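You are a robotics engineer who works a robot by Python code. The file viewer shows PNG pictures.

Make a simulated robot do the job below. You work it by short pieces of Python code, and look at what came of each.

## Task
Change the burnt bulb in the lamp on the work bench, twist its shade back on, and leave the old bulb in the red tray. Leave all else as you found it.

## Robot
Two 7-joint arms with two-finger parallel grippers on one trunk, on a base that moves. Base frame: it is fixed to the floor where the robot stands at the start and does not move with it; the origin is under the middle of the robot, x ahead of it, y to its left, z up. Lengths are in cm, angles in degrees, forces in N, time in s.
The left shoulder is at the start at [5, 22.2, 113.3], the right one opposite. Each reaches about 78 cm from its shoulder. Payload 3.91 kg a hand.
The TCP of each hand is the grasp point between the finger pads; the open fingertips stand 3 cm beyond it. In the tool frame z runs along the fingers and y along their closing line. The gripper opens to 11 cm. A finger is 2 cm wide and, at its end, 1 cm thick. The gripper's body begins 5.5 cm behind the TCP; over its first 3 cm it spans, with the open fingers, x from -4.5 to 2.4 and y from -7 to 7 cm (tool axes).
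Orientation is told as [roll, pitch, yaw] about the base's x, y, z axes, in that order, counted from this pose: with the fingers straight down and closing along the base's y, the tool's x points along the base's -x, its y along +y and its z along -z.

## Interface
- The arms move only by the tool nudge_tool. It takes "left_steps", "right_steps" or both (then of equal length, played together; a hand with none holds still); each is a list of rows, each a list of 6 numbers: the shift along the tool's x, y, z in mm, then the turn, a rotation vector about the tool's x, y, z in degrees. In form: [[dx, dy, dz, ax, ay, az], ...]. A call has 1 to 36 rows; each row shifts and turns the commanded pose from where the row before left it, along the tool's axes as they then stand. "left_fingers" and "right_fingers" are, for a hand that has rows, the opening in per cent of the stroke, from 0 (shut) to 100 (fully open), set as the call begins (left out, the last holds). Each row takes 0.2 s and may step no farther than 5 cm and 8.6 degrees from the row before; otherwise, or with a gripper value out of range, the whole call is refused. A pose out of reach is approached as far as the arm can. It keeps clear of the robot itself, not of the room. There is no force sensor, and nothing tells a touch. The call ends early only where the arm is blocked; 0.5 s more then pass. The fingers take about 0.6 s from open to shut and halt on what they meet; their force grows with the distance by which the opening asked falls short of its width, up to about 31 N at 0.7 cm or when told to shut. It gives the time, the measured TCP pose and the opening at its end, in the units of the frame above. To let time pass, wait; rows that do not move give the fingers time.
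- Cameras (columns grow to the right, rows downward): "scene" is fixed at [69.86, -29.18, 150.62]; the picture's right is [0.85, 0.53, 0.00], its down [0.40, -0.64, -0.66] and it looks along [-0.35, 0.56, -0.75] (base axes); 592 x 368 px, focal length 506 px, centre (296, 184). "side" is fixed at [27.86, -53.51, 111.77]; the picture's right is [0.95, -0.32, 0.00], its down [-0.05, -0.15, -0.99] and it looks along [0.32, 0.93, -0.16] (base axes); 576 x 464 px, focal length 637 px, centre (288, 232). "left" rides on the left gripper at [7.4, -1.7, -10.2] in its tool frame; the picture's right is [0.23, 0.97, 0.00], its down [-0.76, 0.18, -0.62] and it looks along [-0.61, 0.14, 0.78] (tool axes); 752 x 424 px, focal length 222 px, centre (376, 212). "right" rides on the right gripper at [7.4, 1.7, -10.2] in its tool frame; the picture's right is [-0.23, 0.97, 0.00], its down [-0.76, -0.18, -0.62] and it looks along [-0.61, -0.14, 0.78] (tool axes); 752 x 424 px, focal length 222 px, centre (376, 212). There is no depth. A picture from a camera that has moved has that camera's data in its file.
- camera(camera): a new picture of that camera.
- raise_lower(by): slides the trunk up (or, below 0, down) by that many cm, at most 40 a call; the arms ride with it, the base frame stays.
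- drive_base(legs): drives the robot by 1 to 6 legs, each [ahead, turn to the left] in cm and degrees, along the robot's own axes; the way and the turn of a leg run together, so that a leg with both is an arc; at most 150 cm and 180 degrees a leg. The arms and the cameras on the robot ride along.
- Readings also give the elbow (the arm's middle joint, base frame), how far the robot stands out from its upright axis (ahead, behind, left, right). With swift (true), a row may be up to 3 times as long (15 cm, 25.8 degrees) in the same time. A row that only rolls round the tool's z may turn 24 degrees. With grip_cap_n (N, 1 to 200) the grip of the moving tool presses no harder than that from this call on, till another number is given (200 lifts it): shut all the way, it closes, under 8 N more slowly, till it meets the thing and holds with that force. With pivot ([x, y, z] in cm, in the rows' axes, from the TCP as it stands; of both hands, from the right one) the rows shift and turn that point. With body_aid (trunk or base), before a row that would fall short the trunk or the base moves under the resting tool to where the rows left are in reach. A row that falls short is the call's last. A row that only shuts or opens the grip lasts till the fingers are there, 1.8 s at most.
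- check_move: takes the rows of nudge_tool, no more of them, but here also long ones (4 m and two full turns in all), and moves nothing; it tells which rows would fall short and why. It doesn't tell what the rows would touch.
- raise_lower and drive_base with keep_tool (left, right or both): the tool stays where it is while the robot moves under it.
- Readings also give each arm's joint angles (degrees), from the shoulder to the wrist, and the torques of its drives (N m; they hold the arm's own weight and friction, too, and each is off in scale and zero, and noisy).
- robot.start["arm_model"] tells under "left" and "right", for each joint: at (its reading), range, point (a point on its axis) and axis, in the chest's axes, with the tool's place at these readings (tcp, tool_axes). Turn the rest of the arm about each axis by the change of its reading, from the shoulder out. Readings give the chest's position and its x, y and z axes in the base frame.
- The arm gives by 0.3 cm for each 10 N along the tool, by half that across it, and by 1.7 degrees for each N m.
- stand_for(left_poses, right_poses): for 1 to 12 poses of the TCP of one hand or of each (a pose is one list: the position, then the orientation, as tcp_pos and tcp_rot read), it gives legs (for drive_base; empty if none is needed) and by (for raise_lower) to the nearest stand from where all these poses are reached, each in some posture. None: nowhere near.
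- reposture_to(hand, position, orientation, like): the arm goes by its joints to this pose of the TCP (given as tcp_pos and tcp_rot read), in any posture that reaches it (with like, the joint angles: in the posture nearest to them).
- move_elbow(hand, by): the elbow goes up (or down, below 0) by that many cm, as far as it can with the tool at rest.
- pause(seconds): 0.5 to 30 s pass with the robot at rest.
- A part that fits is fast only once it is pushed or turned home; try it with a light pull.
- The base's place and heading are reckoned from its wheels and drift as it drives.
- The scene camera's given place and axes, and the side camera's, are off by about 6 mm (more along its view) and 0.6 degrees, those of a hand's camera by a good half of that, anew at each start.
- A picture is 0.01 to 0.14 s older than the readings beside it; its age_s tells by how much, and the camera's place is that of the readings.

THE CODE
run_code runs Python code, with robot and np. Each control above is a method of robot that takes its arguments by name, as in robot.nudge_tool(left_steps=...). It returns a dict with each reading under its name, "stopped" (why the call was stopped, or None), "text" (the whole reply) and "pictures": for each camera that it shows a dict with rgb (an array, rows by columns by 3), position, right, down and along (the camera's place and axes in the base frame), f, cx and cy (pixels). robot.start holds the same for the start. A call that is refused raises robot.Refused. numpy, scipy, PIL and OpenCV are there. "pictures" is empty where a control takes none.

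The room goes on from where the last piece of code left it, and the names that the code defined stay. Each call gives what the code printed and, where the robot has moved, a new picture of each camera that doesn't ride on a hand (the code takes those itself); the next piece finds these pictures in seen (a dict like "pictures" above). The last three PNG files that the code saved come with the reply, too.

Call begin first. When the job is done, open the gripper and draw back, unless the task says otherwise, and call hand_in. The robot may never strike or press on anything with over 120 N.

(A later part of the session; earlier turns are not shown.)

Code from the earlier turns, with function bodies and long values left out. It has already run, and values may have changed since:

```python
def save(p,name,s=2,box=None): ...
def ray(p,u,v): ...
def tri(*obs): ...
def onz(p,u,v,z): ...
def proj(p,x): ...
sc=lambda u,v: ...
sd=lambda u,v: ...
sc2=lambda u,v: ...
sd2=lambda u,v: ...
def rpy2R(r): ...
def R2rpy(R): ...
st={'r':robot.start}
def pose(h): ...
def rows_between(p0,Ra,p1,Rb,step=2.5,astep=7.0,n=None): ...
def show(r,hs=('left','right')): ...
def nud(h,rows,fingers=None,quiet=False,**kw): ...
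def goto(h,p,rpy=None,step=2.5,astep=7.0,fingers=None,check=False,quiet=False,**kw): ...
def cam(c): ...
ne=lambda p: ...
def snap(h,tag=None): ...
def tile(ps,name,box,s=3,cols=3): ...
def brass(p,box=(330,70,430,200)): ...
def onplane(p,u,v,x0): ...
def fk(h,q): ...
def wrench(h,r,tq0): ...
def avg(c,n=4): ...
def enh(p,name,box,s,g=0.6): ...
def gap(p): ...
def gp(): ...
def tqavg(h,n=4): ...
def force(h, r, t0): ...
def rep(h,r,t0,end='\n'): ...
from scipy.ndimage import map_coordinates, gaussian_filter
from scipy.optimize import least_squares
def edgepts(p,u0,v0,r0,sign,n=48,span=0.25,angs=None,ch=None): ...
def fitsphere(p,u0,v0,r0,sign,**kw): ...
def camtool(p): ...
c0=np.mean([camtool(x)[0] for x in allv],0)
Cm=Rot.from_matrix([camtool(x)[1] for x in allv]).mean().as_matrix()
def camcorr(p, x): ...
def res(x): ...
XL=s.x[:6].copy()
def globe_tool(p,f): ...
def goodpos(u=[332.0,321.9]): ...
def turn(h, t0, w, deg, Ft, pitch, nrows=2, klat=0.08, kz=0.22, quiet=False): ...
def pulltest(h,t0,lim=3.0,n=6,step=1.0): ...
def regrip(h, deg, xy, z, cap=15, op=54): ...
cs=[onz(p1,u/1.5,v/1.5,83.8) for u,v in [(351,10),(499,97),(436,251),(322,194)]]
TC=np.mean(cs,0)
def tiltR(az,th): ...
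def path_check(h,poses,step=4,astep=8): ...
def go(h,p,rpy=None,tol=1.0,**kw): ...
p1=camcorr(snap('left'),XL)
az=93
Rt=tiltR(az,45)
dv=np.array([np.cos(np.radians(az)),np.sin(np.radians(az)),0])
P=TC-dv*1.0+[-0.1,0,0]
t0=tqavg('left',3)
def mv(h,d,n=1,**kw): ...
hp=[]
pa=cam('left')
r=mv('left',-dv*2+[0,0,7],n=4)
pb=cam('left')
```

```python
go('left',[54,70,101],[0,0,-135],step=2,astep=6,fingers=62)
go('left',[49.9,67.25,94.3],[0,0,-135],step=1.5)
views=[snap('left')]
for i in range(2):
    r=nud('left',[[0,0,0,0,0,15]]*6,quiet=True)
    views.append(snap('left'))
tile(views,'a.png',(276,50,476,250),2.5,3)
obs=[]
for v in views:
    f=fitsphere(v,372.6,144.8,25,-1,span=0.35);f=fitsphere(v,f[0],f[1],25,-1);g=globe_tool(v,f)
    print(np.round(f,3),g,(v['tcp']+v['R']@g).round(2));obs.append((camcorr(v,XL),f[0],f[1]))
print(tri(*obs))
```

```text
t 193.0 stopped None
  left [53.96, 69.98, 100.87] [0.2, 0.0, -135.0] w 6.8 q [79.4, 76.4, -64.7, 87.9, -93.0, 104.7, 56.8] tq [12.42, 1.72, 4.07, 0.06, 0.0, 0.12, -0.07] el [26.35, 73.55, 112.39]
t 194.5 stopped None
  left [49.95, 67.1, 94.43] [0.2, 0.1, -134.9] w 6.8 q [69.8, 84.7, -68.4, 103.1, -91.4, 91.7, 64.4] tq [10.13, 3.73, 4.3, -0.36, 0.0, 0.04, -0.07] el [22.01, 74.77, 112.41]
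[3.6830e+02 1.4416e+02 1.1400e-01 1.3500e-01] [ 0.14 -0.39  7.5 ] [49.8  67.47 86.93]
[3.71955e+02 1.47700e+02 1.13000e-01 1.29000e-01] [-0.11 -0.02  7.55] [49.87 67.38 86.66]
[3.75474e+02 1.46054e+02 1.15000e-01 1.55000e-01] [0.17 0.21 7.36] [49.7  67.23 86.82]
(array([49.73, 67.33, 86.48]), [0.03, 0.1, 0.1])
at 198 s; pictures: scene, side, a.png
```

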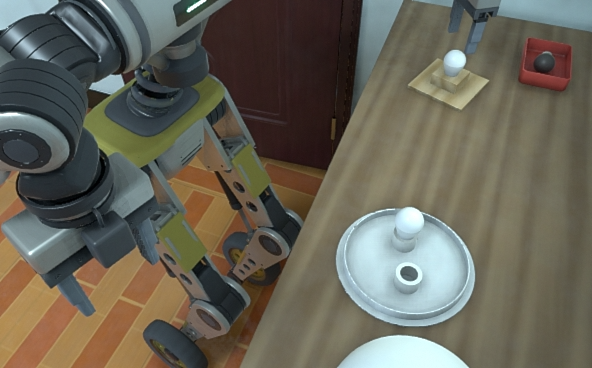

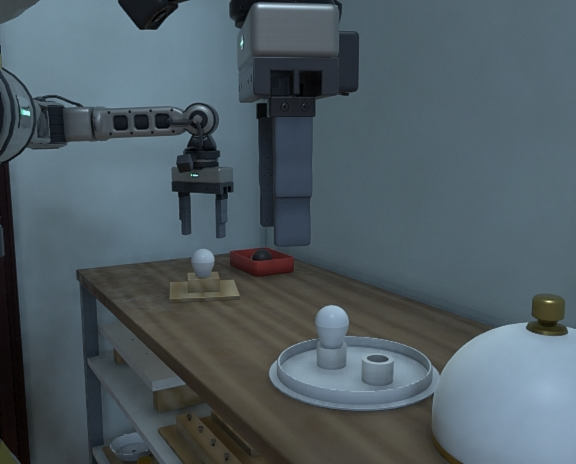

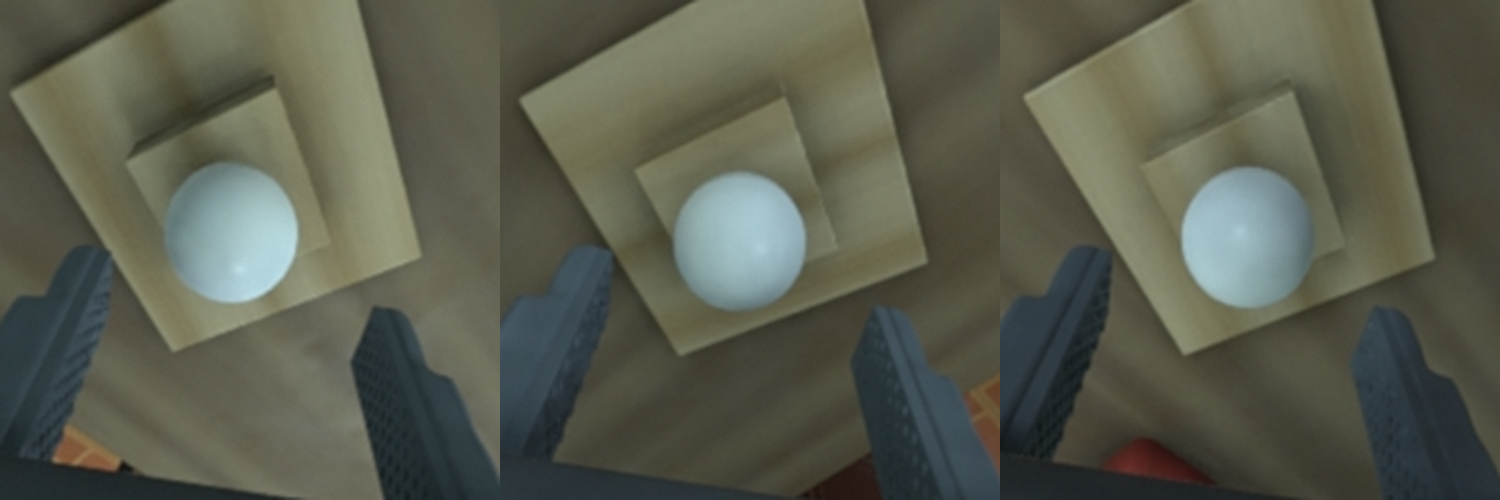

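```python
go('left',[49.78,67.35,91.5],[0,0,45],step=1)
go('left',[49.78,67.35,87.95],[0,0,45],step=1)
for i in range(3):
    v=snap('left');f=fitsphere(v,371,187,35,-1);f=fitsphere(v,f[0],f[1],35,-1,span=0.15);g=globe_tool(v,f);print(np.round(f,3),g)
    if np.hypot(g[0],g[1])<0.08: break
    r=nud('left',[[float(g[0]*9),float(g[1]*9),0,0,0,0]],quiet=True)
show(st['r'],('left',))
save(v,'a.png',4,(266,70,486,260))
t0=tqavg('left',3)
r=nud('left',[[0,0,0,0,0,0]]*6,fingers=0,grip_cap_n=15,quiet=True);rep('left',r,t0)
v=snap('left');save(v,'b.png',4,(266,70,486,260))
AN=list(range(-150,-30,5))+list(range(40,140,5))
print(globe_tool(v,fitsphere(v,371,187,35,-1,span=0.15,angs=AN)))
```

```text
t 198.8 stopped None
  left [49.7, 67.54, 91.48] [0.2, 0.0, 45.2] w 6.8 q [61.3, 84.6, -64.7, 102.6, -93.4, 87.5, -116.0] tq [10.01, 4.72, 4.19, 0.18, -0.04, 0.05, -0.01] el [21.86, 74.85, 112.05]
t 200.0 stopped None
  left [49.83, 67.34, 88.09] [-0.4, 0.1, 45.2] w 6.8 q [57.7, 83.7, -66.8, 101.7, -94.9, 81.7, -115.9] tq [10.26, 5.67, 4.14, 0.24, -0.04, 0.03, -0.01] el [22.04, 74.49, 111.24]
[3.74934e+02 1.85359e+02 1.59000e-01 5.40000e-01] [0.11 0.19 1.42]
[3.72178e+02 1.87420e+02 1.58000e-01 5.17000e-01] [-0.08  0.06  1.43]
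[3.71534e+02 1.85569e+02 1.60000e-01 4.86000e-01] [ 0.08 -0.02  1.37]
t 201.3 stopped None
  left [49.75, 67.33, 88.01] [-0.4, 0.1, 45.2] w 6.8 q [57.5, 84.2, -66.9, 102.0, -94.8, 81.4, -116.0] tq [10.32, 6.05, 4.17, 0.43, -0.03, 0.06, -0.03] el [22.34, 74.62, 111.45]
[49.8, 67.4, 88.19] [-0.4, 0.1, 45.2] 4.4 F [0.5  0.35 0.05] Mz -0.0
[ 0.11 -0.03  1.42]
at 205 s; pictures: scene, side, a.png, b.png
```

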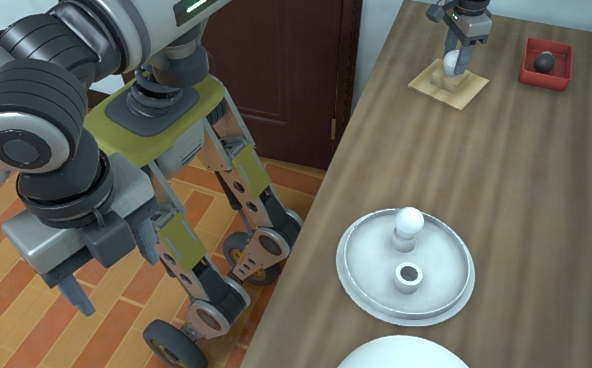

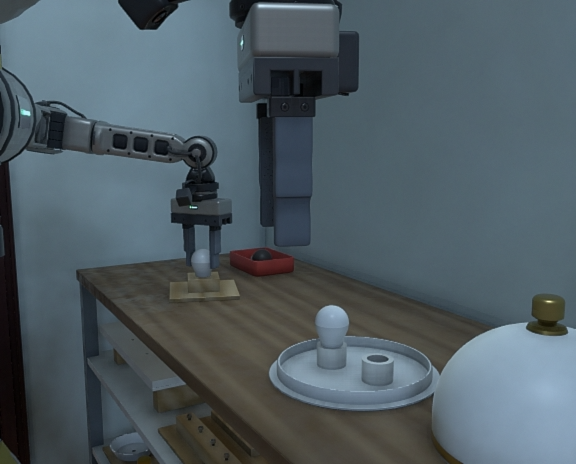

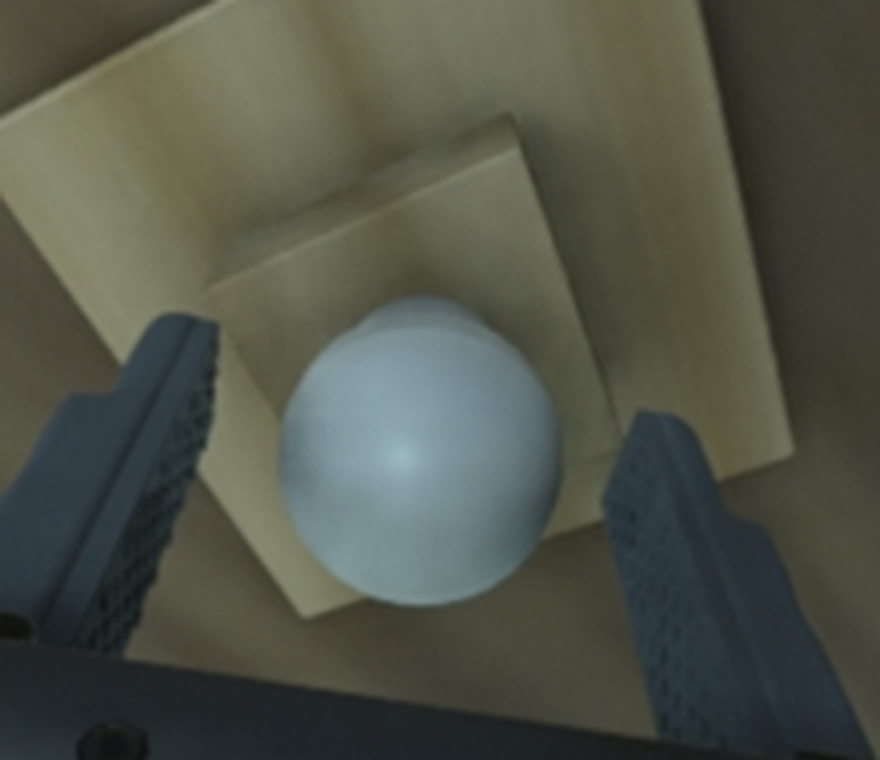

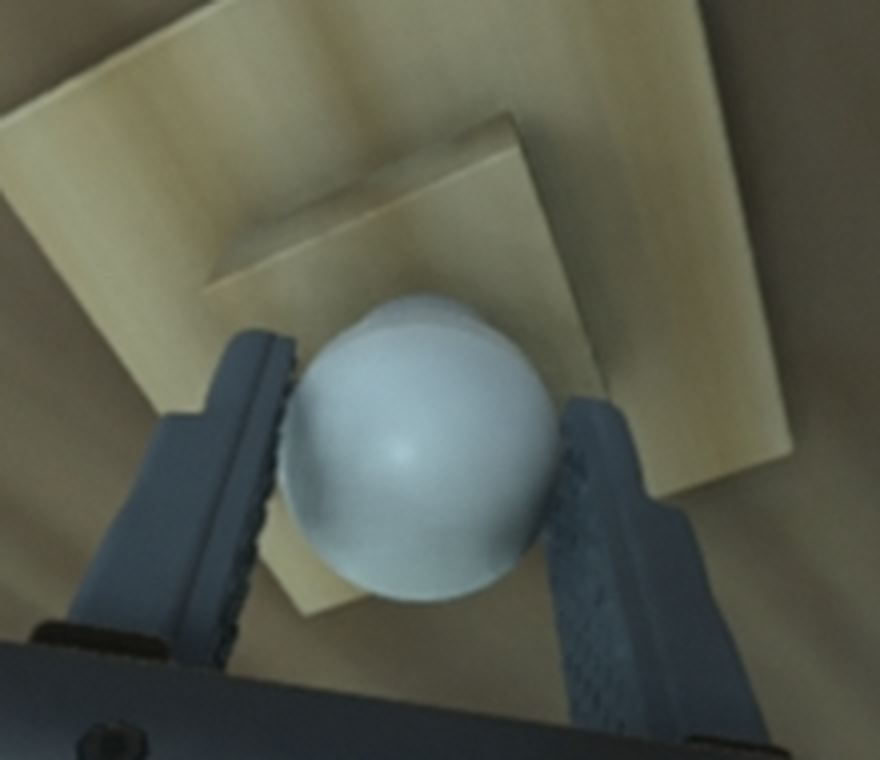

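```python
for i in range(6):
    r=nud('left',[[0,0,-2.5,0,0,0]]*2,quiet=True);w=rep('left',r,t0)
    if w[2]>3.5: raise RuntimeError('holds')
r=nud('left',[[0,0,-10,0,0,0]]*10)
enh(cam('side'),'a.png',(150,160,300,310),5)
go('left',[57,40,101],[0,0,120],step=2.5)
go('left',[62.13,16.4,100],[0,0,-150],step=2.0)
r=go('left',[62.13,16.4,92.0],[0,0,-120],step=1.0)
enh(cam('side'),'b.png',(290,250,450,410),6)
v=snap('left');save(v,'c.png',4,(266,70,486,260));print(globe_tool(v,fitsphere(v,371,187,35,0,span=0.1,angs=AN)))
```

```text
[49.74, 67.33, 88.58] [-0.4, 0.1, 45.2] 4.4 F [-0.7  -0.39  0.73] Mz 0.02
[49.63, 67.18, 89.08] [-0.4, 0.1, 45.2] 4.4 F [-0.45 -0.38  0.96] Mz 0.02
[49.69, 67.34, 89.45] [-0.4, 0.1, 45.2] 4.4 F [-0.06  0.17  0.61] Mz 0.01
[49.56, 67.15, 90.0] [-0.4, 0.0, 45.2] 4.4 F [1.06 0.04 0.2 ] Mz 0.03
[49.67, 67.28, 90.57] [-0.4, 0.1, 45.2] 4.4 F [1.6  0.84 0.44] Mz -0.03
[49.77, 67.3, 91.11] [-0.4, 0.1, 45.2] 4.4 F [ 1.12 -0.28  0.81] Mz 0.02
t 211.9 stopped None
  left [49.67, 67.31, 101.05] [-0.4, 0.1, 45.2] w 4.4 q [69.5, 83.5, -54.9, 102.1, -88.9, 104.6, -115.4] tq [11.02, 3.56, 4.3, -0.26, -0.01, 0.08, -0.06] el [22.76, 74.33, 112.93]
t 214.8 stopped None
  left [56.99, 39.98, 100.77] [-0.2, -0.2, 119.9] w 4.4 q [88.4, 41.4, -76.0, 99.6, -89.1, 103.0, -0.7] tq [18.28, 0.43, 4.57, -0.15, -0.11, -0.03, -0.09] el [40.79, 63.01, 113.46]
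t 217.8 stopped None
  left [62.09, 16.45, 100.25] [-0.1, 0.1, -149.8] w 4.4 q [91.9, -5.1, -79.9, 54.2, -94.4, 99.3, 90.6] tq [21.88, -0.21, 3.36, 0.39, -0.09, -0.01, -0.08] el [46.48, 40.5, 114.82]
t 220.0 stopped None
  left [62.26, 16.28, 91.93] [0.3, 0.0, -120.0] w 4.4 q [83.5, -4.7, -83.8, 54.7, -99.3, 91.5, 120.2] tq [21.69, -1.5, 3.32, 0.61, -0.06, 0.03, -0.03] el [46.33, 40.42, 110.34]
[-0.23  0.04  1.79]
at 220 s; pictures: scene, side, a.png, b.png, c.png
```

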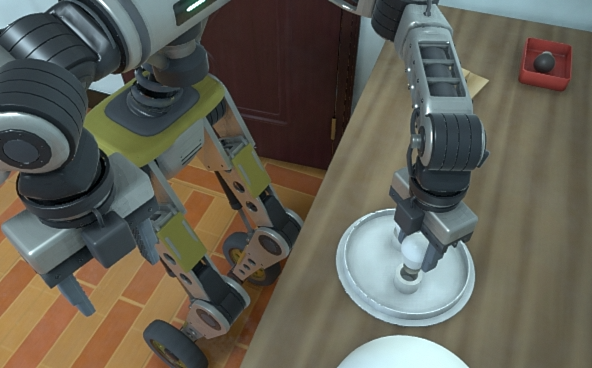

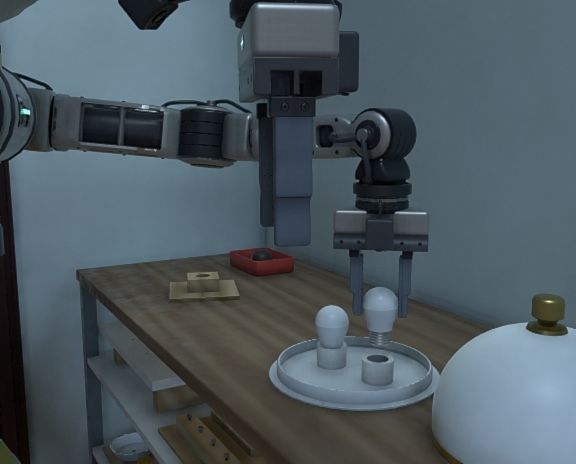

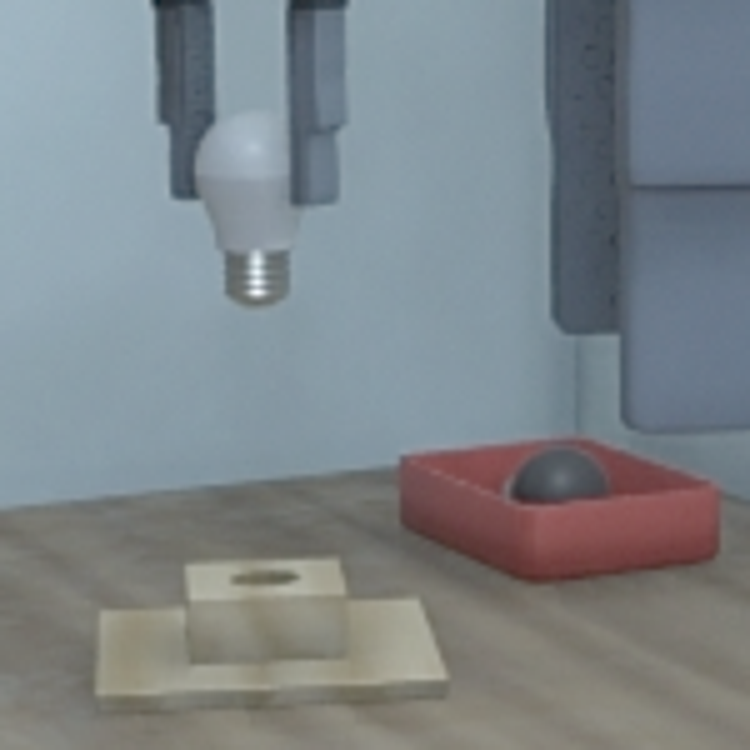

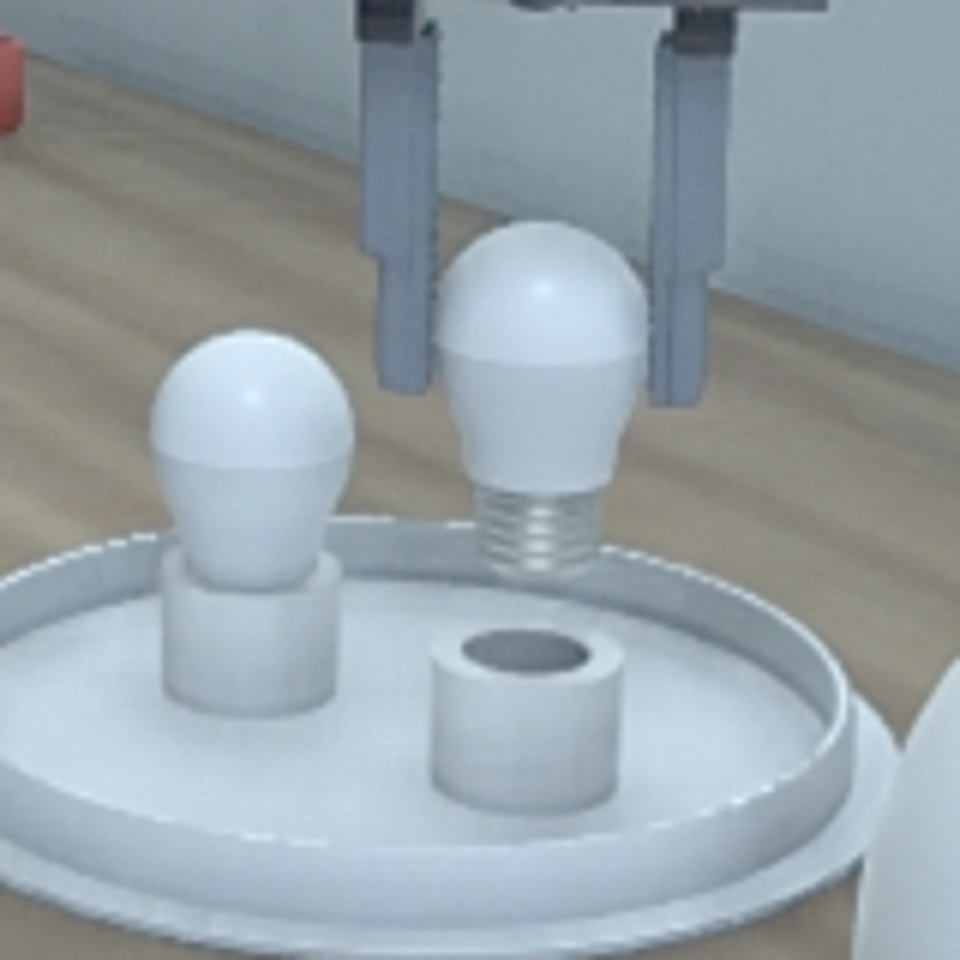

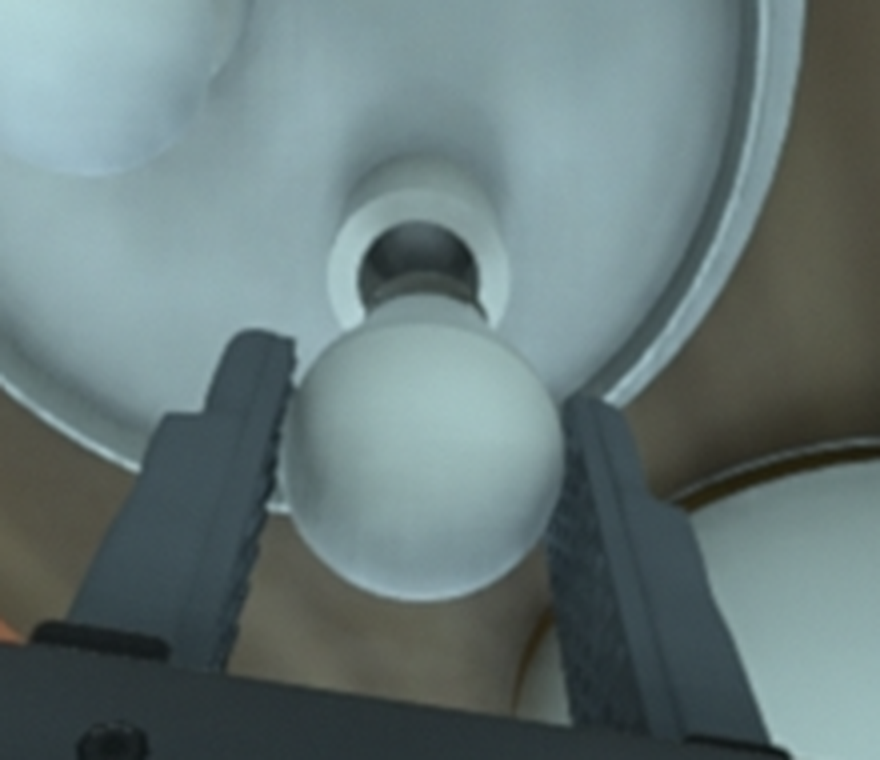

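```python
def tcam(p,X):
    return camcorr(dict(position=c0,right=Cm[:,0],down=Cm[:,1],along=Cm[:,2],f=p['f'],cx=p['cx'],cy=p['cy'],rgb=p['rgb']),X)
def fitcircle(q,c,r,angs,sign,span=3.0,freez=False,freer=True,it=3):
    # q camera in some frame; circle normal = z of that frame. edges searched radially in the picture
    a=gaussian_filter(np.asarray(q['rgb'],float).mean(2),0.6);x=np.array(list(c)+[r],float);t=np.radians(angs)
    for k in range(it):
        P3=np.stack([x[0]+x[3]*np.cos(t),x[1]+x[3]*np.sin(t),np.full(len(t),x[2])],1);uv=proj(q,P3);cu=proj(q,x[:3])
        pts=[]
        for u in uv:
            n=(u-cu)/np.linalg.norm(u-cu);ss=np.arange(-span,span,0.1);l=u[None]+ss[:,None]*n
            g=np.gradient(gaussian_filter(map_coordinates(a,[l[:,1]-.5,l[:,0]-.5],order=1,mode='nearest'),3));g=np.abs(g) if sign==0 else sign*g
            pts.append(l[np.argmax(g)])
        def res(y):
            z=y[2] if freez else c[2];rr=y[3] if freer else r
            W=np.array([(lambda o,d:o+d*(z-o[2])/d[2])(*ray(q,*u)) for u in pts])
            return np.r_[(np.hypot(W[:,0]-y[0],W[:,1]-y[1])-rr)/0.03,(y[2]-c[2])*1e-3,(y[3]-r)*1e-3]
        s=least_squares(res,x,loss='cauchy');x=s.x.copy()
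        if not freez:x[2]=c[2]
        if not freer:x[3]=r
        span=max(span*0.6,1.5)
    return x.round(3),round(float(np.median(np.abs(s.fun[:-2]))*0.03),3)
S=cam('scene');D=cam('side')
print('socket top',tri((seen['scene'] if False else S,408.7,273.5),(D,290+526/6,250+651/6)))
def hole():
    v=snap('left');q=tcam(v,XL);zt=v['tcp'][2]-83.2
    x,e=fitcircle(q,[0,0,zt],1.33,np.arange(-100,101,8),1,span=5)
    print('hole',x,e,'world',(v['tcp']+v['R']@x[:3]).round(2),'tcp',v['tcp'],R2rpy(v['R']).round(1));return x,v
x,v=hole()
r=nud('left',[[0,0,0,0,0,15]]*4,quiet=True);x2,v2=hole()
r=nud('left',[[0,0,0,0,0,-15]]*6+[[0,0,0,0,0,-12]],quiet=True);x3,v3=hole();print(r['left_joint angles'])
tile([v,v2,v3],'a.png',(326,90,416,230),5,3)
```

```text
socket top (array([63.02, 14.72, 83.35]), [0.08, 0.08])
hole [-0.024 -0.161  8.73   1.338] 0.008 world [62.15 16.32 83.2 ] tcp [62.26 16.28 91.93] [   0.3    0.  -120. ]
hole [-0.131 -0.11   8.77   1.346] 0.006 world [61.92 16.36 83.2 ] tcp [62.05 16.28 91.97] [   0.2    0.  -179.9]
hole [ 0.063 -0.03   8.76   1.348] 0.008 world [62.02 16.31 83.2 ] tcp [62.08 16.32 91.96] [ -0.2  -0.4 -78.1]
[83.2, -4.5, -83.3, 54.8, -99.5, 91.6, 162.1]
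at 223 s; pictures: scene, side, a.png
```

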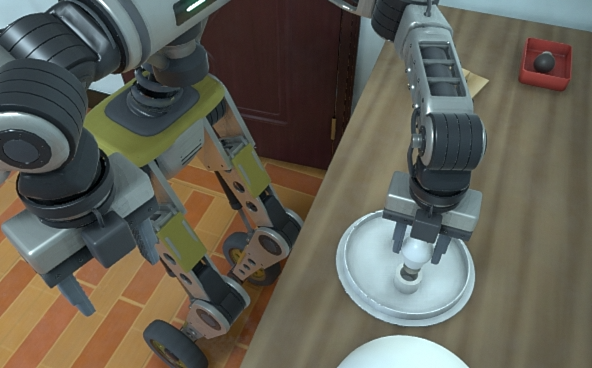

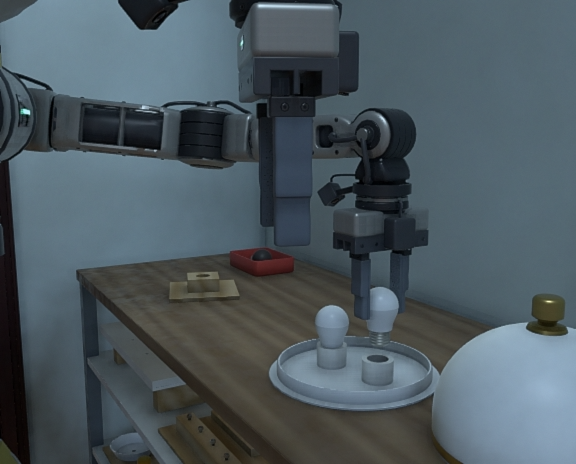

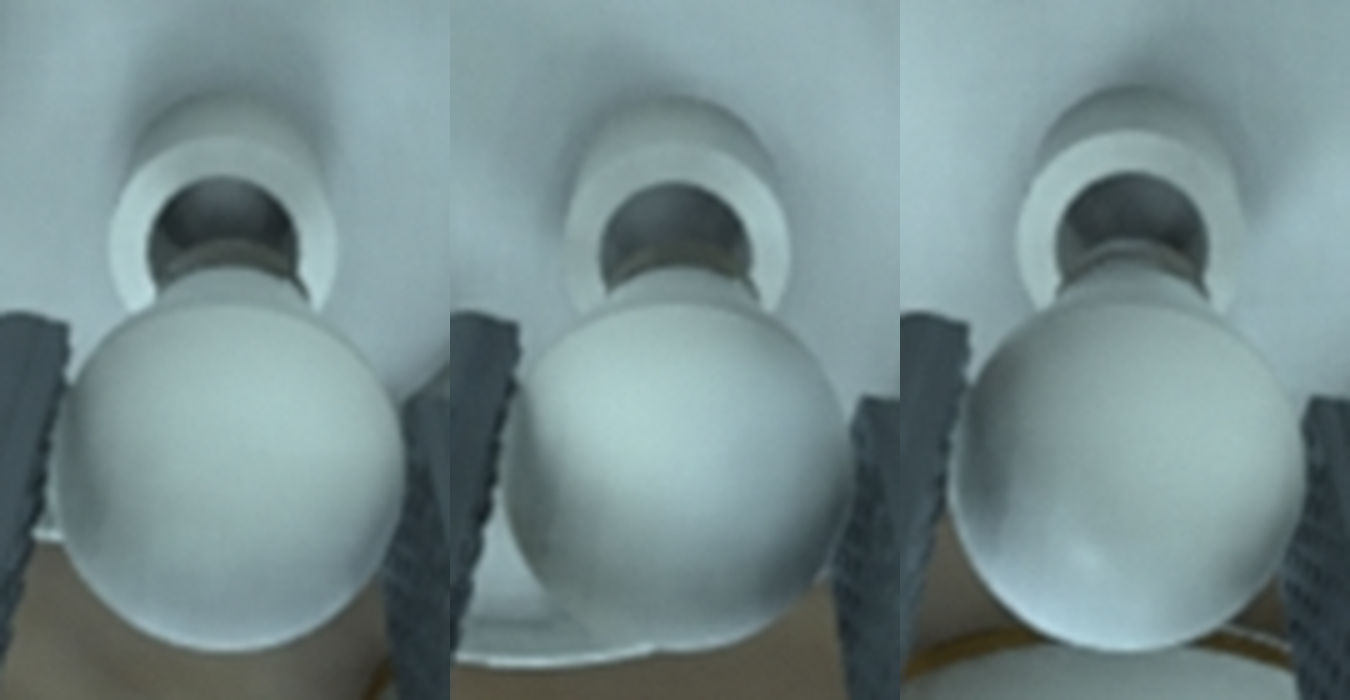

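```python
r=nud('left',[[0,0,4,0,0,0]]*3,quiet=True)
x,v=hole()
enh(cam('side'),'a.png',(340,280,420,400),8)
tl0=tqavg('left',4)
x,v=hole()
r=nud('left',[[float((x[0]-0.05)*10),float(x[1]*10),2,0,0,0]],quiet=True);w=rep('left',r,tl0)
for i in range(16):
    p0,R=pose('left');lat=R.T@np.array([-np.clip(w[0]*0.08*(abs(w[0])>1.2),-.5,.5),-np.clip(w[1]*0.08*(abs(w[1])>1.2),-.5,.5),0])
    r=nud('left',[[float(lat[0]),float(lat[1]),2,0,0,0]],quiet=True);w=rep('left',r,tl0)
    if w[2]<-3: break
enh(cam('side'),'b.png',(340,280,420,400),8);print(goodpos())
```

```text
hole [ 0.036 -0.009  7.49   1.363] 0.012 world [62.16 16.24 83.2 ] tcp [62.17 16.24 90.69] [  0.   -0.3 -78.3]
hole [ 0.048 -0.012  7.53   1.356] 0.012 world [62.15 16.25 83.2 ] tcp [62.16 16.24 90.73] [  0.   -0.3 -78.3]
[62.1, 16.33, 90.54] [0.0, -0.3, -78.3] 4.4 F [ 0.22 -0.89 -0.88] Mz -0.01
[62.23, 16.33, 90.22] [0.0, -0.3, -78.3] 4.4 F [ 0.07 -0.74 -0.77] Mz -0.0
[62.21, 16.27, 90.05] [0.0, -0.3, -78.3] 4.4 F [ 0.5  -0.72 -0.94] Mz 0.01
[62.28, 16.51, 89.88] [0.0, -0.3, -78.3] 4.4 F [ 0.01 -0.88 -1.3 ] Mz -0.0
[62.15, 16.38, 89.7] [0.0, -0.3, -78.3] 4.4 F [ 0.52 -1.25 -2.77] Mz -0.03
[62.27, 16.37, 89.32] [-0.1, -0.2, -78.3] 4.4 F [ 1.17 -1.84 -0.11] Mz -0.01
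[62.06, 16.21, 89.26] [0.0, -0.3, -78.4] 4.4 F [ 0.63 -0.54 -1.18] Mz -0.04
[62.16, 16.34, 89.04] [0.0, -0.3, -78.3] 4.4 F [ 0.69 -0.1  -0.96] Mz -0.01
[62.13, 16.18, 88.84] [0.0, -0.3, -78.3] 4.37 F [-0.74 -0.15 -0.55] Mz -0.01
[62.12, 16.17, 88.81] [0.0, -0.4, -78.2] 4.36 F [ 0.83 -0.88 -3.11] Mz -0.0
[332.0, 322.16]
at 231 s; pictures: scene, side, a.png, b.png
```

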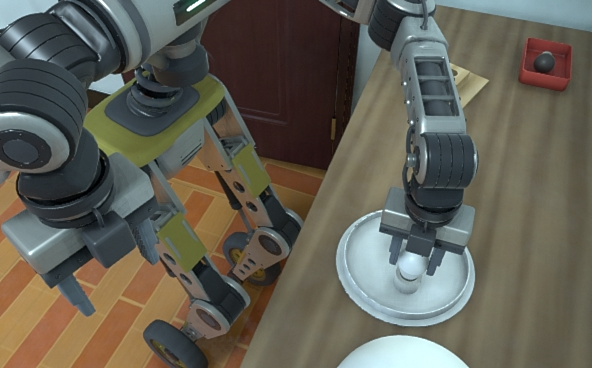

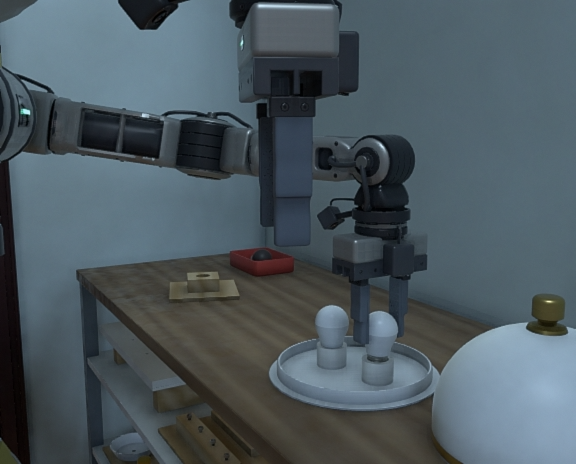

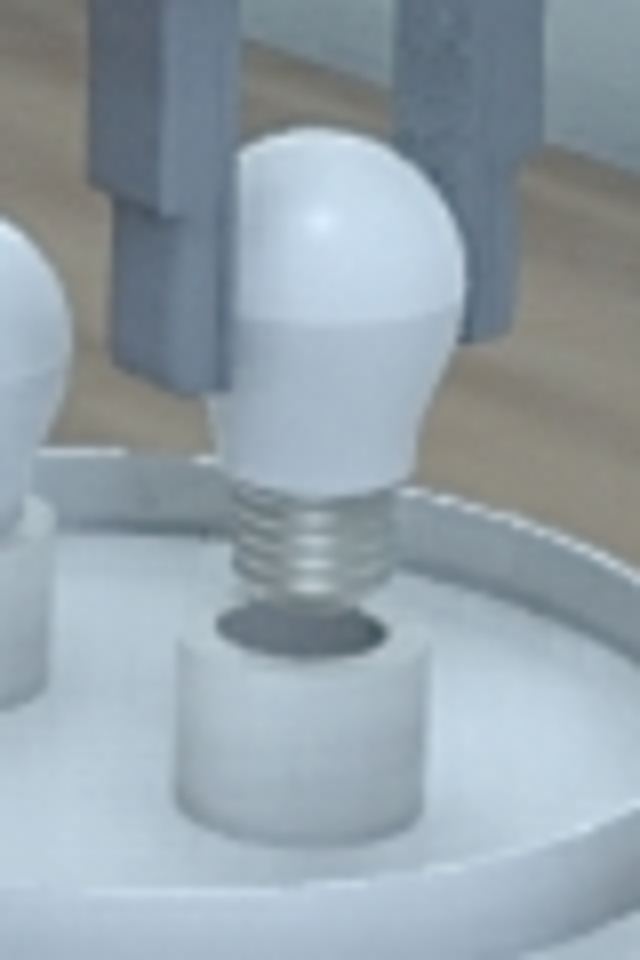

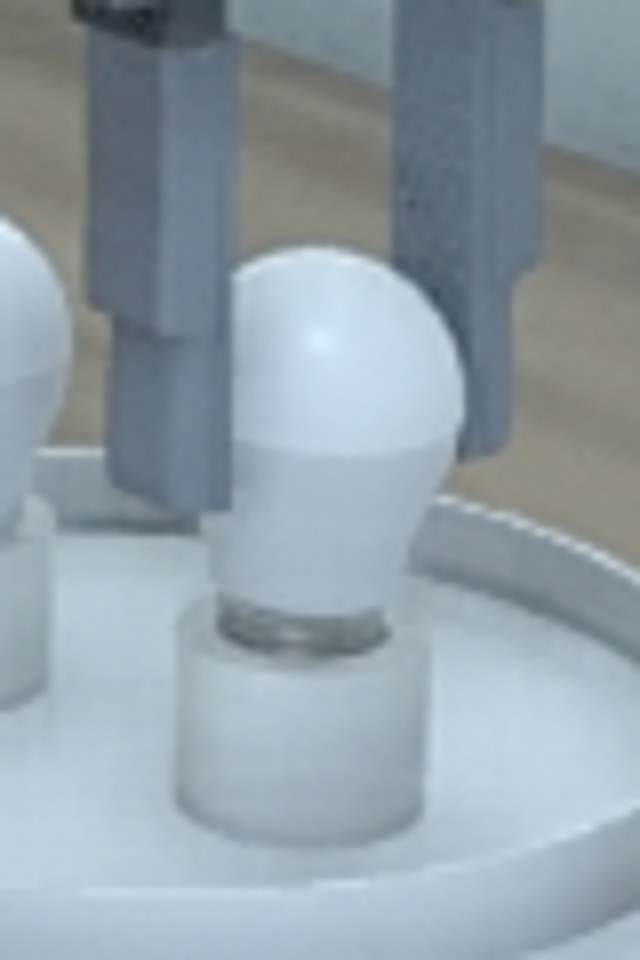

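```python
S=avg('scene',2);D=avg('side',2)
enh(S,'a.png',(380,225,450,305),10,g=1.5)
v=snap('left');save(v,'b.png',5,(306,100,446,240))
f=fitsphere(D,380.3,328.8,18,0,span=0.15,angs=list(range(-125,10,5)));print(f)
Pz=lambda z:proj(D,[63.02,14.72,z]).round(2)
print(Pz(83.35),Pz(87.05),proj(S,[63.02,14.72,87.05]),proj(S,[63.02,14.72,83.35]))
print(globe_tool(v,fitsphere(v,371,184,35,0,span=0.1,angs=list(range(20,160,5))+list(range(-60,-20,5))+list(range(-160,-120,5)))))
```

```text
(np.float64(379.55826672932864), np.float64(329.32245712401306), np.float64(0.02785272734337658), 0.09704461517464909)
[378.28 358.78] [378.96 330.24] [412.70860966 259.80051045] [408.52609122 273.00282516]
[ 0.07 -0.02  1.45]
at 231 s; pictures: a.png, b.png
```

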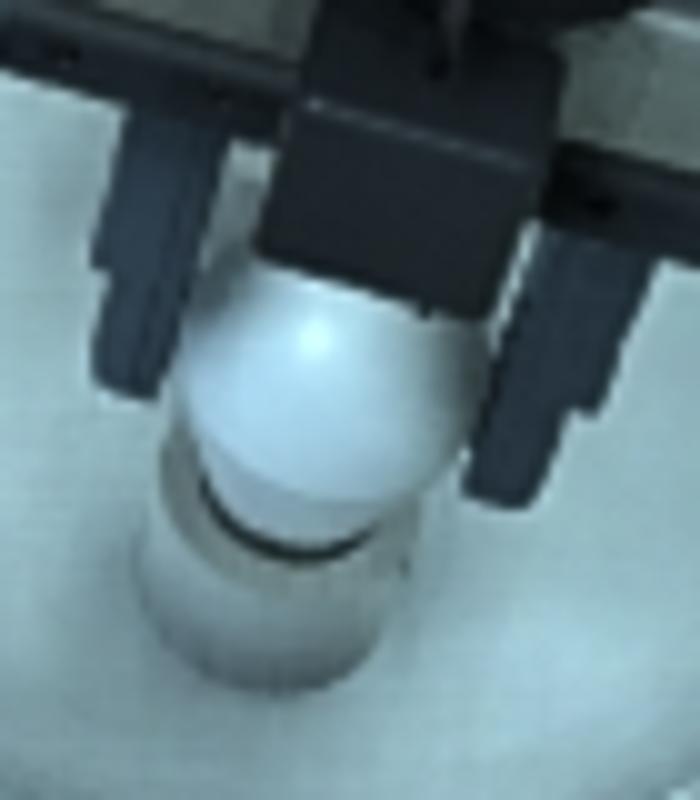

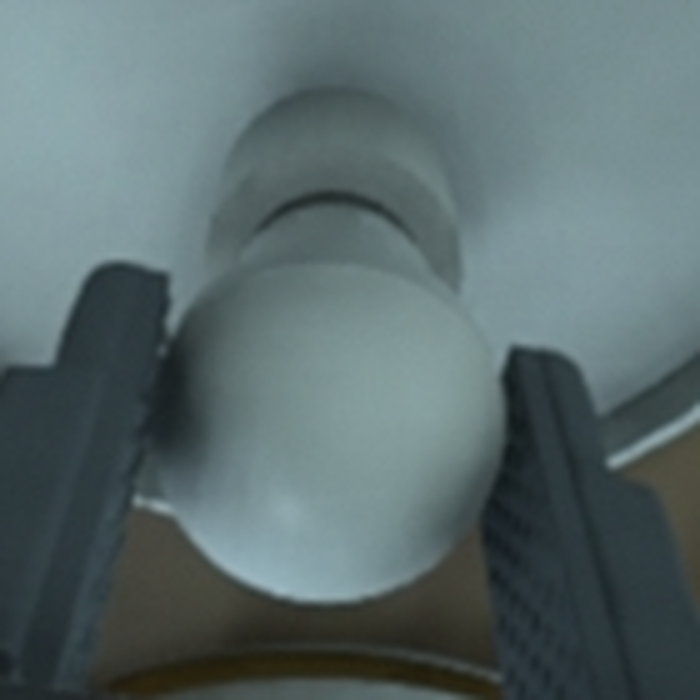

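```python
def newpos(u=[379.3,329.5]):
    D=cam('side');f=fitsphere(D,u[0],u[1],17.8,0,span=0.2,angs=list(range(-130,-48,4)));
    a=gaussian_filter(np.asarray(D['rgb'],float).mean(2),0.5)
    return [round(float(f[0]),1),round(float(f[1]-f[2]*D['f']),2)]
print(newpos())
r=mv('left',[-0.07,0.2,0]);w=rep('left',r,tl0);print(newpos())
r,w=turn('left',tl0,w,0,-4,3.6,1);print(newpos())
enh(cam('side'),'a.png',(340,280,420,400),8)
tin=0
for i in range(8):
    r,w=turn('left',tl0,w,-12,-4,3.6);tin+=12;g=goodpos();print(g,newpos(),tin)
    if abs(g[0]-332)>3 or abs(w[5])>0.18: break
enh(cam('side'),'b.png',(340,280,420,400),8)
```

```text
[379.7, 311.45]
[62.12, 16.46, 88.69] [0.0, -0.5, -78.3] 4.36 F [-0.42  1.83 -0.68] Mz 0.03
[378.9, 312.16]
[62.12, 16.46, 88.69] [0.1, -0.5, -78.3] 4.36 F [ 0.12  1.84 -1.22] Mz -0.01 j7 161.6 [378.9, 312.18]
[62.14, 16.46, 88.67] [-0.1, -0.5, -90.1] 4.36 F [ 1.17  1.17 -4.88] Mz -0.04 j7 149.5 [332.34, 322.18] [378.6, 312.33] 12
[62.16, 16.45, 88.66] [-0.1, -0.4, -101.9] 4.36 F [ 1.91  0.86 -3.19] Mz -0.04 j7 137.5 [332.36, 322.26] [378.6, 312.28] 24
[62.16, 16.46, 88.64] [0.2, -0.4, -114.0] 4.36 F [-1.23  2.56 -2.65] Mz -0.03 j7 125.8 [332.31, 322.17] [378.7, 312.32] 36
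[62.15, 16.53, 88.62] [0.2, -0.1, -126.2] 4.36 F [-0.24  2.53 -3.18] Mz -0.02 j7 113.8 [332.18, 322.33] [378.4, 312.36] 48
[62.16, 16.53, 88.61] [0.1, 0.1, -137.9] 4.36 F [-0.38  2.37 -4.85] Mz -0.07 j7 102.1 [332.08, 322.26] [378.4, 312.44] 60
[62.17, 16.52, 88.6] [0.2, 0.0, -149.9] 4.36 F [ 0.25  2.23 -3.29] Mz -0.05 j7 90.1 [332.04, 322.2] [378.5, 312.49] 72
[62.18, 16.5, 88.59] [0.2, 0.0, -162.0] 4.36 F [ 0.14  0.4  -5.28] Mz -0.05 j7 77.9 [332.04, 322.2] [378.4, 312.43] 84
[62.18, 16.49, 88.57] [0.2, 0.0, -173.9] 4.36 F [ 0.12  0.8  -3.63] Mz -0.07 j7 65.9 [332.02, 322.19] [377.6, 312.35] 96
at 238 s; pictures: scene, side, a.png, b.png
```

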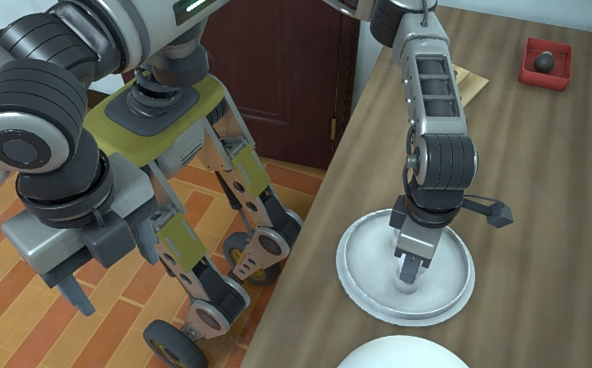

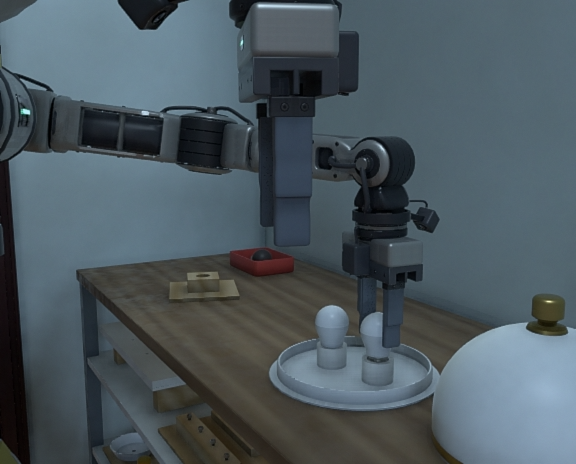

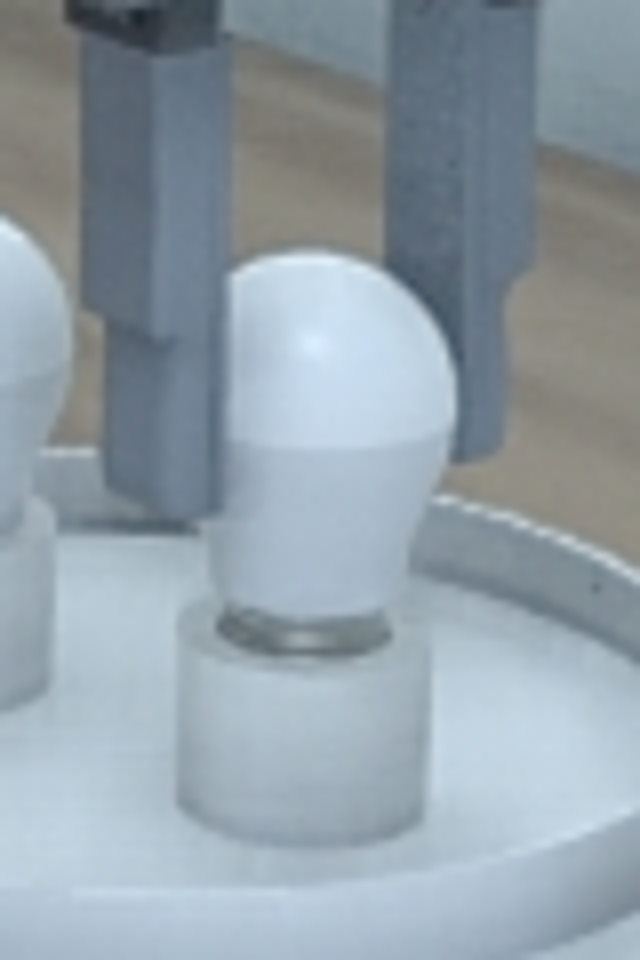

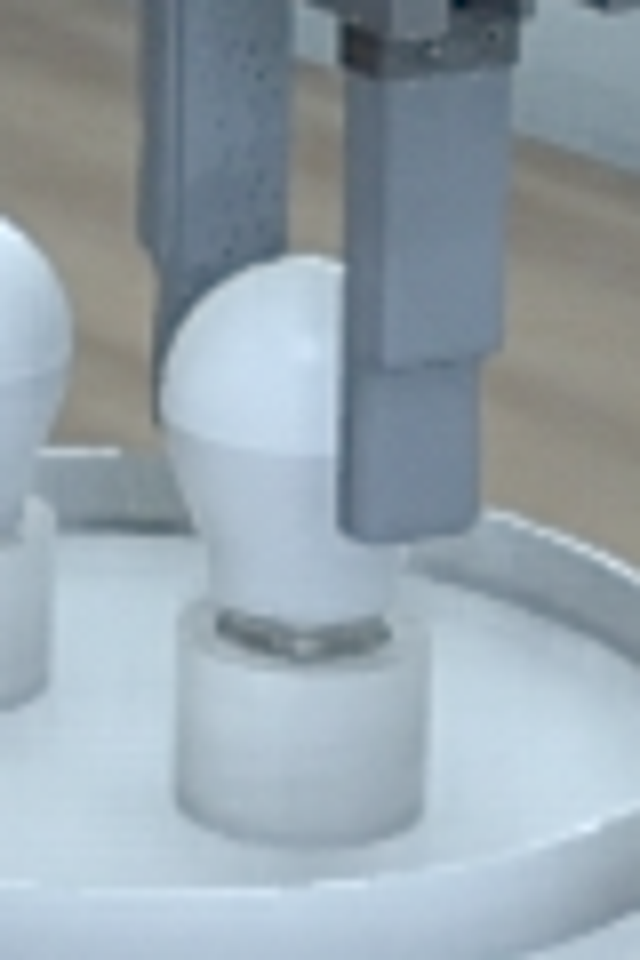

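```python
def stroke(w,tin,Ft=-3.5,step=20,maxdeg=1e9,mlim=0.15):
    done=0
    while st['r']['left_joint angles'][6]>-168+step and done<maxdeg:
        r,w=turn('left',tl0,w,-step,Ft,3.6);tin+=step;done+=step;g=goodpos();print(g,tin)
        if abs(g[0]-332)>2.5 or abs(w[5])>mlim: print('limit');break
    return w,tin
w,tin=stroke(w,tin)
free,k,w=pulltest('left',tl0,lim=1.8,step=0.8);print(free,k)
enh(cam('side'),'b.png',(340,280,420,400),8)
```

```text
[62.13, 16.39, 88.58] [0.2, 0.1, 165.9] 4.36 F [ 1.26  0.4  -4.06] Mz -0.01 j7 45.7 [332.04, 322.18] 116
[62.11, 16.38, 88.56] [0.2, 0.4, 145.9] 4.36 F [-0.74  2.54 -5.63] Mz -0.03 j7 26.1 [332.02, 322.21] 136
[62.1, 16.36, 88.54] [0.2, 0.5, 126.1] 4.36 F [ 0.54  1.14 -2.74] Mz -0.06 j7 6.0 [331.97, 322.18] 156
[62.22, 16.28, 88.45] [0.1, 0.5, 106.0] 4.36 F [-0.39  2.43 -3.18] Mz -0.04 j7 -13.8 [332.01, 322.23] 176
[62.21, 16.28, 88.43] [0.1, 0.5, 85.8] 4.36 F [ 2.    0.44 -3.21] Mz -0.02 j7 -34.3 [332.09, 322.26] 196
[62.18, 16.28, 88.41] [0.0, 0.2, 65.7] 4.36 F [ 1.42  0.33 -3.5 ] Mz 0.02 j7 -54.3 [332.07, 322.28] 216
[62.08, 16.38, 88.43] [0.0, 0.3, 46.1] 4.36 F [ 2.27 -0.07 -5.3 ] Mz 0.0 j7 -74.0 [332.07, 322.17] 236
[62.07, 16.39, 88.41] [0.1, 0.2, 25.8] 4.36 F [ 1.56  0.52 -0.95] Mz -0.0 j7 -94.1 [331.97, 322.11] 256
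[62.07, 16.41, 88.39] [0.0, 0.2, 6.0] 4.36 F [ 2.82 -1.74 -3.25] Mz -0.01 j7 -114.1 [331.95, 322.14] 276
[62.02, 16.26, 88.46] [-0.1, 0.1, -14.3] 4.36 F [ 2.42 -1.98 -3.28] Mz -0.04 j7 -134.2 [331.95, 322.11] 296
[62.03, 16.28, 88.44] [-0.2, 0.1, -34.3] 4.36 F [ 3.01 -2.06 -2.73] Mz -0.01 j7 -154.2 [332.04, 322.21] 316
[62.03, 16.28, 88.44] [-0.2, 0.1, -34.5] 4.36 F [ 2.85 -2.28 -2.87] Mz -0.02
[62.02, 16.29, 88.44] [-0.2, 0.0, -34.5] 4.36 F [ 1.07 -0.04 -0.35] Mz 0.02
[62.02, 16.29, 88.44] [-0.1, 0.0, -34.2] 4.36 F [0.06 0.68 2.82] Mz 0.05
False 3
at 247 s; pictures: scene, side, b.png
```

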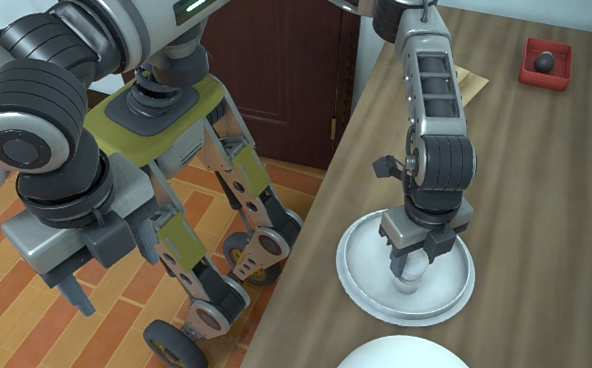

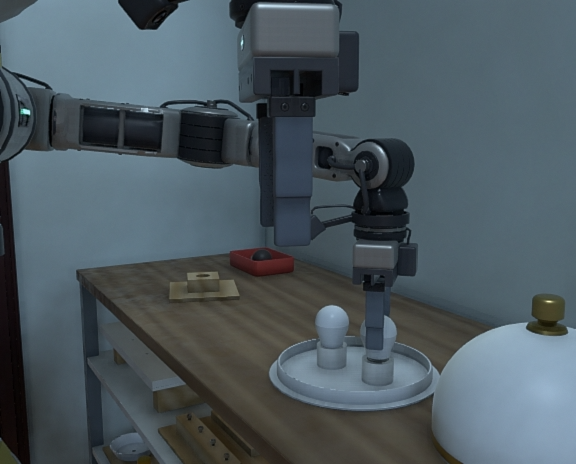

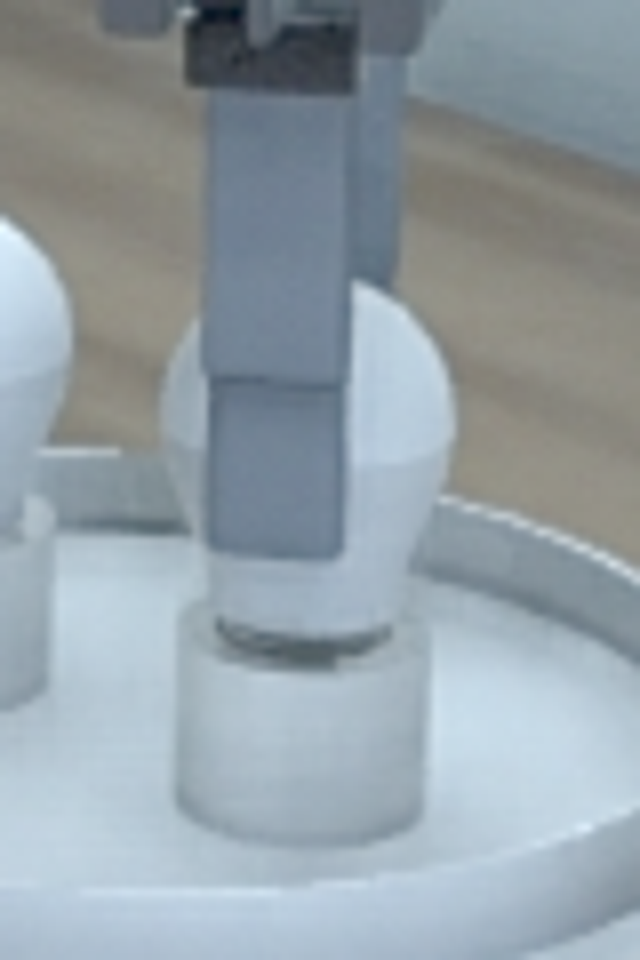

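```python
B=np.array([62.1,16.36])
tl0,w=regrip('left',315,B,88.1);print(goodpos(),st['r']['left_joint angles'])
w,tin=stroke(w,tin)
enh(cam('side'),'b.png',(340,280,420,400),8)
```

```text
[62.09, 16.2, 88.06] [-0.2, 0.1, -78.9] 4.34 F [-0.03 -0.16 -0.19] Mz -0.01
[332.06, 322.32] [80.6, -5.3, -86.8, 52.9, -99.8, 87.7, 160.5]
[62.06, 16.2, 88.04] [-0.2, 0.1, -99.2] 4.34 F [-0.19  0.25 -2.26] Mz -0.03 j7 140.4 [332.0, 322.03] 336
[62.03, 16.21, 88.02] [-0.3, 0.1, -119.1] 4.34 F [ 0.06  0.02 -2.76] Mz -0.04 j7 120.6 [331.94, 321.88] 356
[61.98, 16.37, 87.9] [-0.2, 0.2, -139.3] 4.34 F [-0.28 -0.06 -3.32] Mz -0.04 j7 100.7 [332.02, 322.17] 376
[61.96, 16.39, 87.88] [-0.2, 0.2, -159.3] 4.34 F [ 0.38 -0.67 -5.24] Mz -0.04 j7 80.8 [331.98, 322.15] 396
[61.96, 16.42, 87.86] [-0.2, -0.3, -179.3] 4.34 F [ 1.92 -1.9  -3.39] Mz -0.06 j7 60.5 [331.97, 322.14] 416
[61.98, 16.51, 87.92] [-0.2, -0.2, 160.9] 4.34 F [ 1.02 -2.46 -3.47] Mz -0.04 j7 41.0 [331.98, 322.18] 436
[62.0, 16.54, 87.9] [-0.2, -0.3, 140.8] 4.34 F [ 2.15 -1.33 -3.26] Mz -0.03 j7 20.8 [332.01, 322.17] 456
[62.01, 16.56, 87.88] [-0.2, -0.2, 121.0] 4.34 F [ 0.89 -2.75 -3.  ] Mz -0.01 j7 1.0 [331.98, 322.23] 476
[62.07, 16.46, 87.86] [-0.2, -0.2, 100.8] 4.34 F [-1.26 -1.53 -2.77] Mz -0.02 j7 -18.8 [332.05, 322.3] 496
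[62.1, 16.45, 87.84] [-0.1, -0.4, 80.8] 4.34 F [-0.99 -1.16 -2.96] Mz -0.05 j7 -39.1 [331.92, 321.91] 516
[62.07, 16.38, 87.77] [0.0, -0.5, 60.7] 4.34 F [-0.25 -1.33 -3.1 ] Mz -0.03 j7 -59.2 [331.89, 321.87] 536
[62.08, 16.37, 87.74] [-0.1, -0.1, 41.2] 4.34 F [-2.42  0.24 -5.23] Mz -0.03 j7 -78.8 [332.0, 322.21] 556
[62.1, 16.34, 87.72] [0.0, -0.2, 20.9] 4.34 F [-2.19  0.65 -4.95] Mz -0.03 j7 -99.2 [331.92, 322.18] 576
[62.28, 16.35, 87.66] [0.0, 0.3, 0.8] 4.34 F [ 0.75 -0.18 -3.3 ] Mz -0.02 j7 -119.7 [331.93, 322.18] 596
[62.27, 16.32, 87.64] [0.1, 0.2, -19.2] 4.34 F [-1.49  0.94 -5.11] Mz 0.0 j7 -139.4 [331.9, 322.21] 616
[62.12, 16.22, 87.66] [0.1, 0.1, -39.1] 4.34 F [-2.49  1.28 -3.95] Mz -0.03 j7 -159.3 [331.94, 322.27] 636
at 267 s; pictures: scene, side, b.png
```

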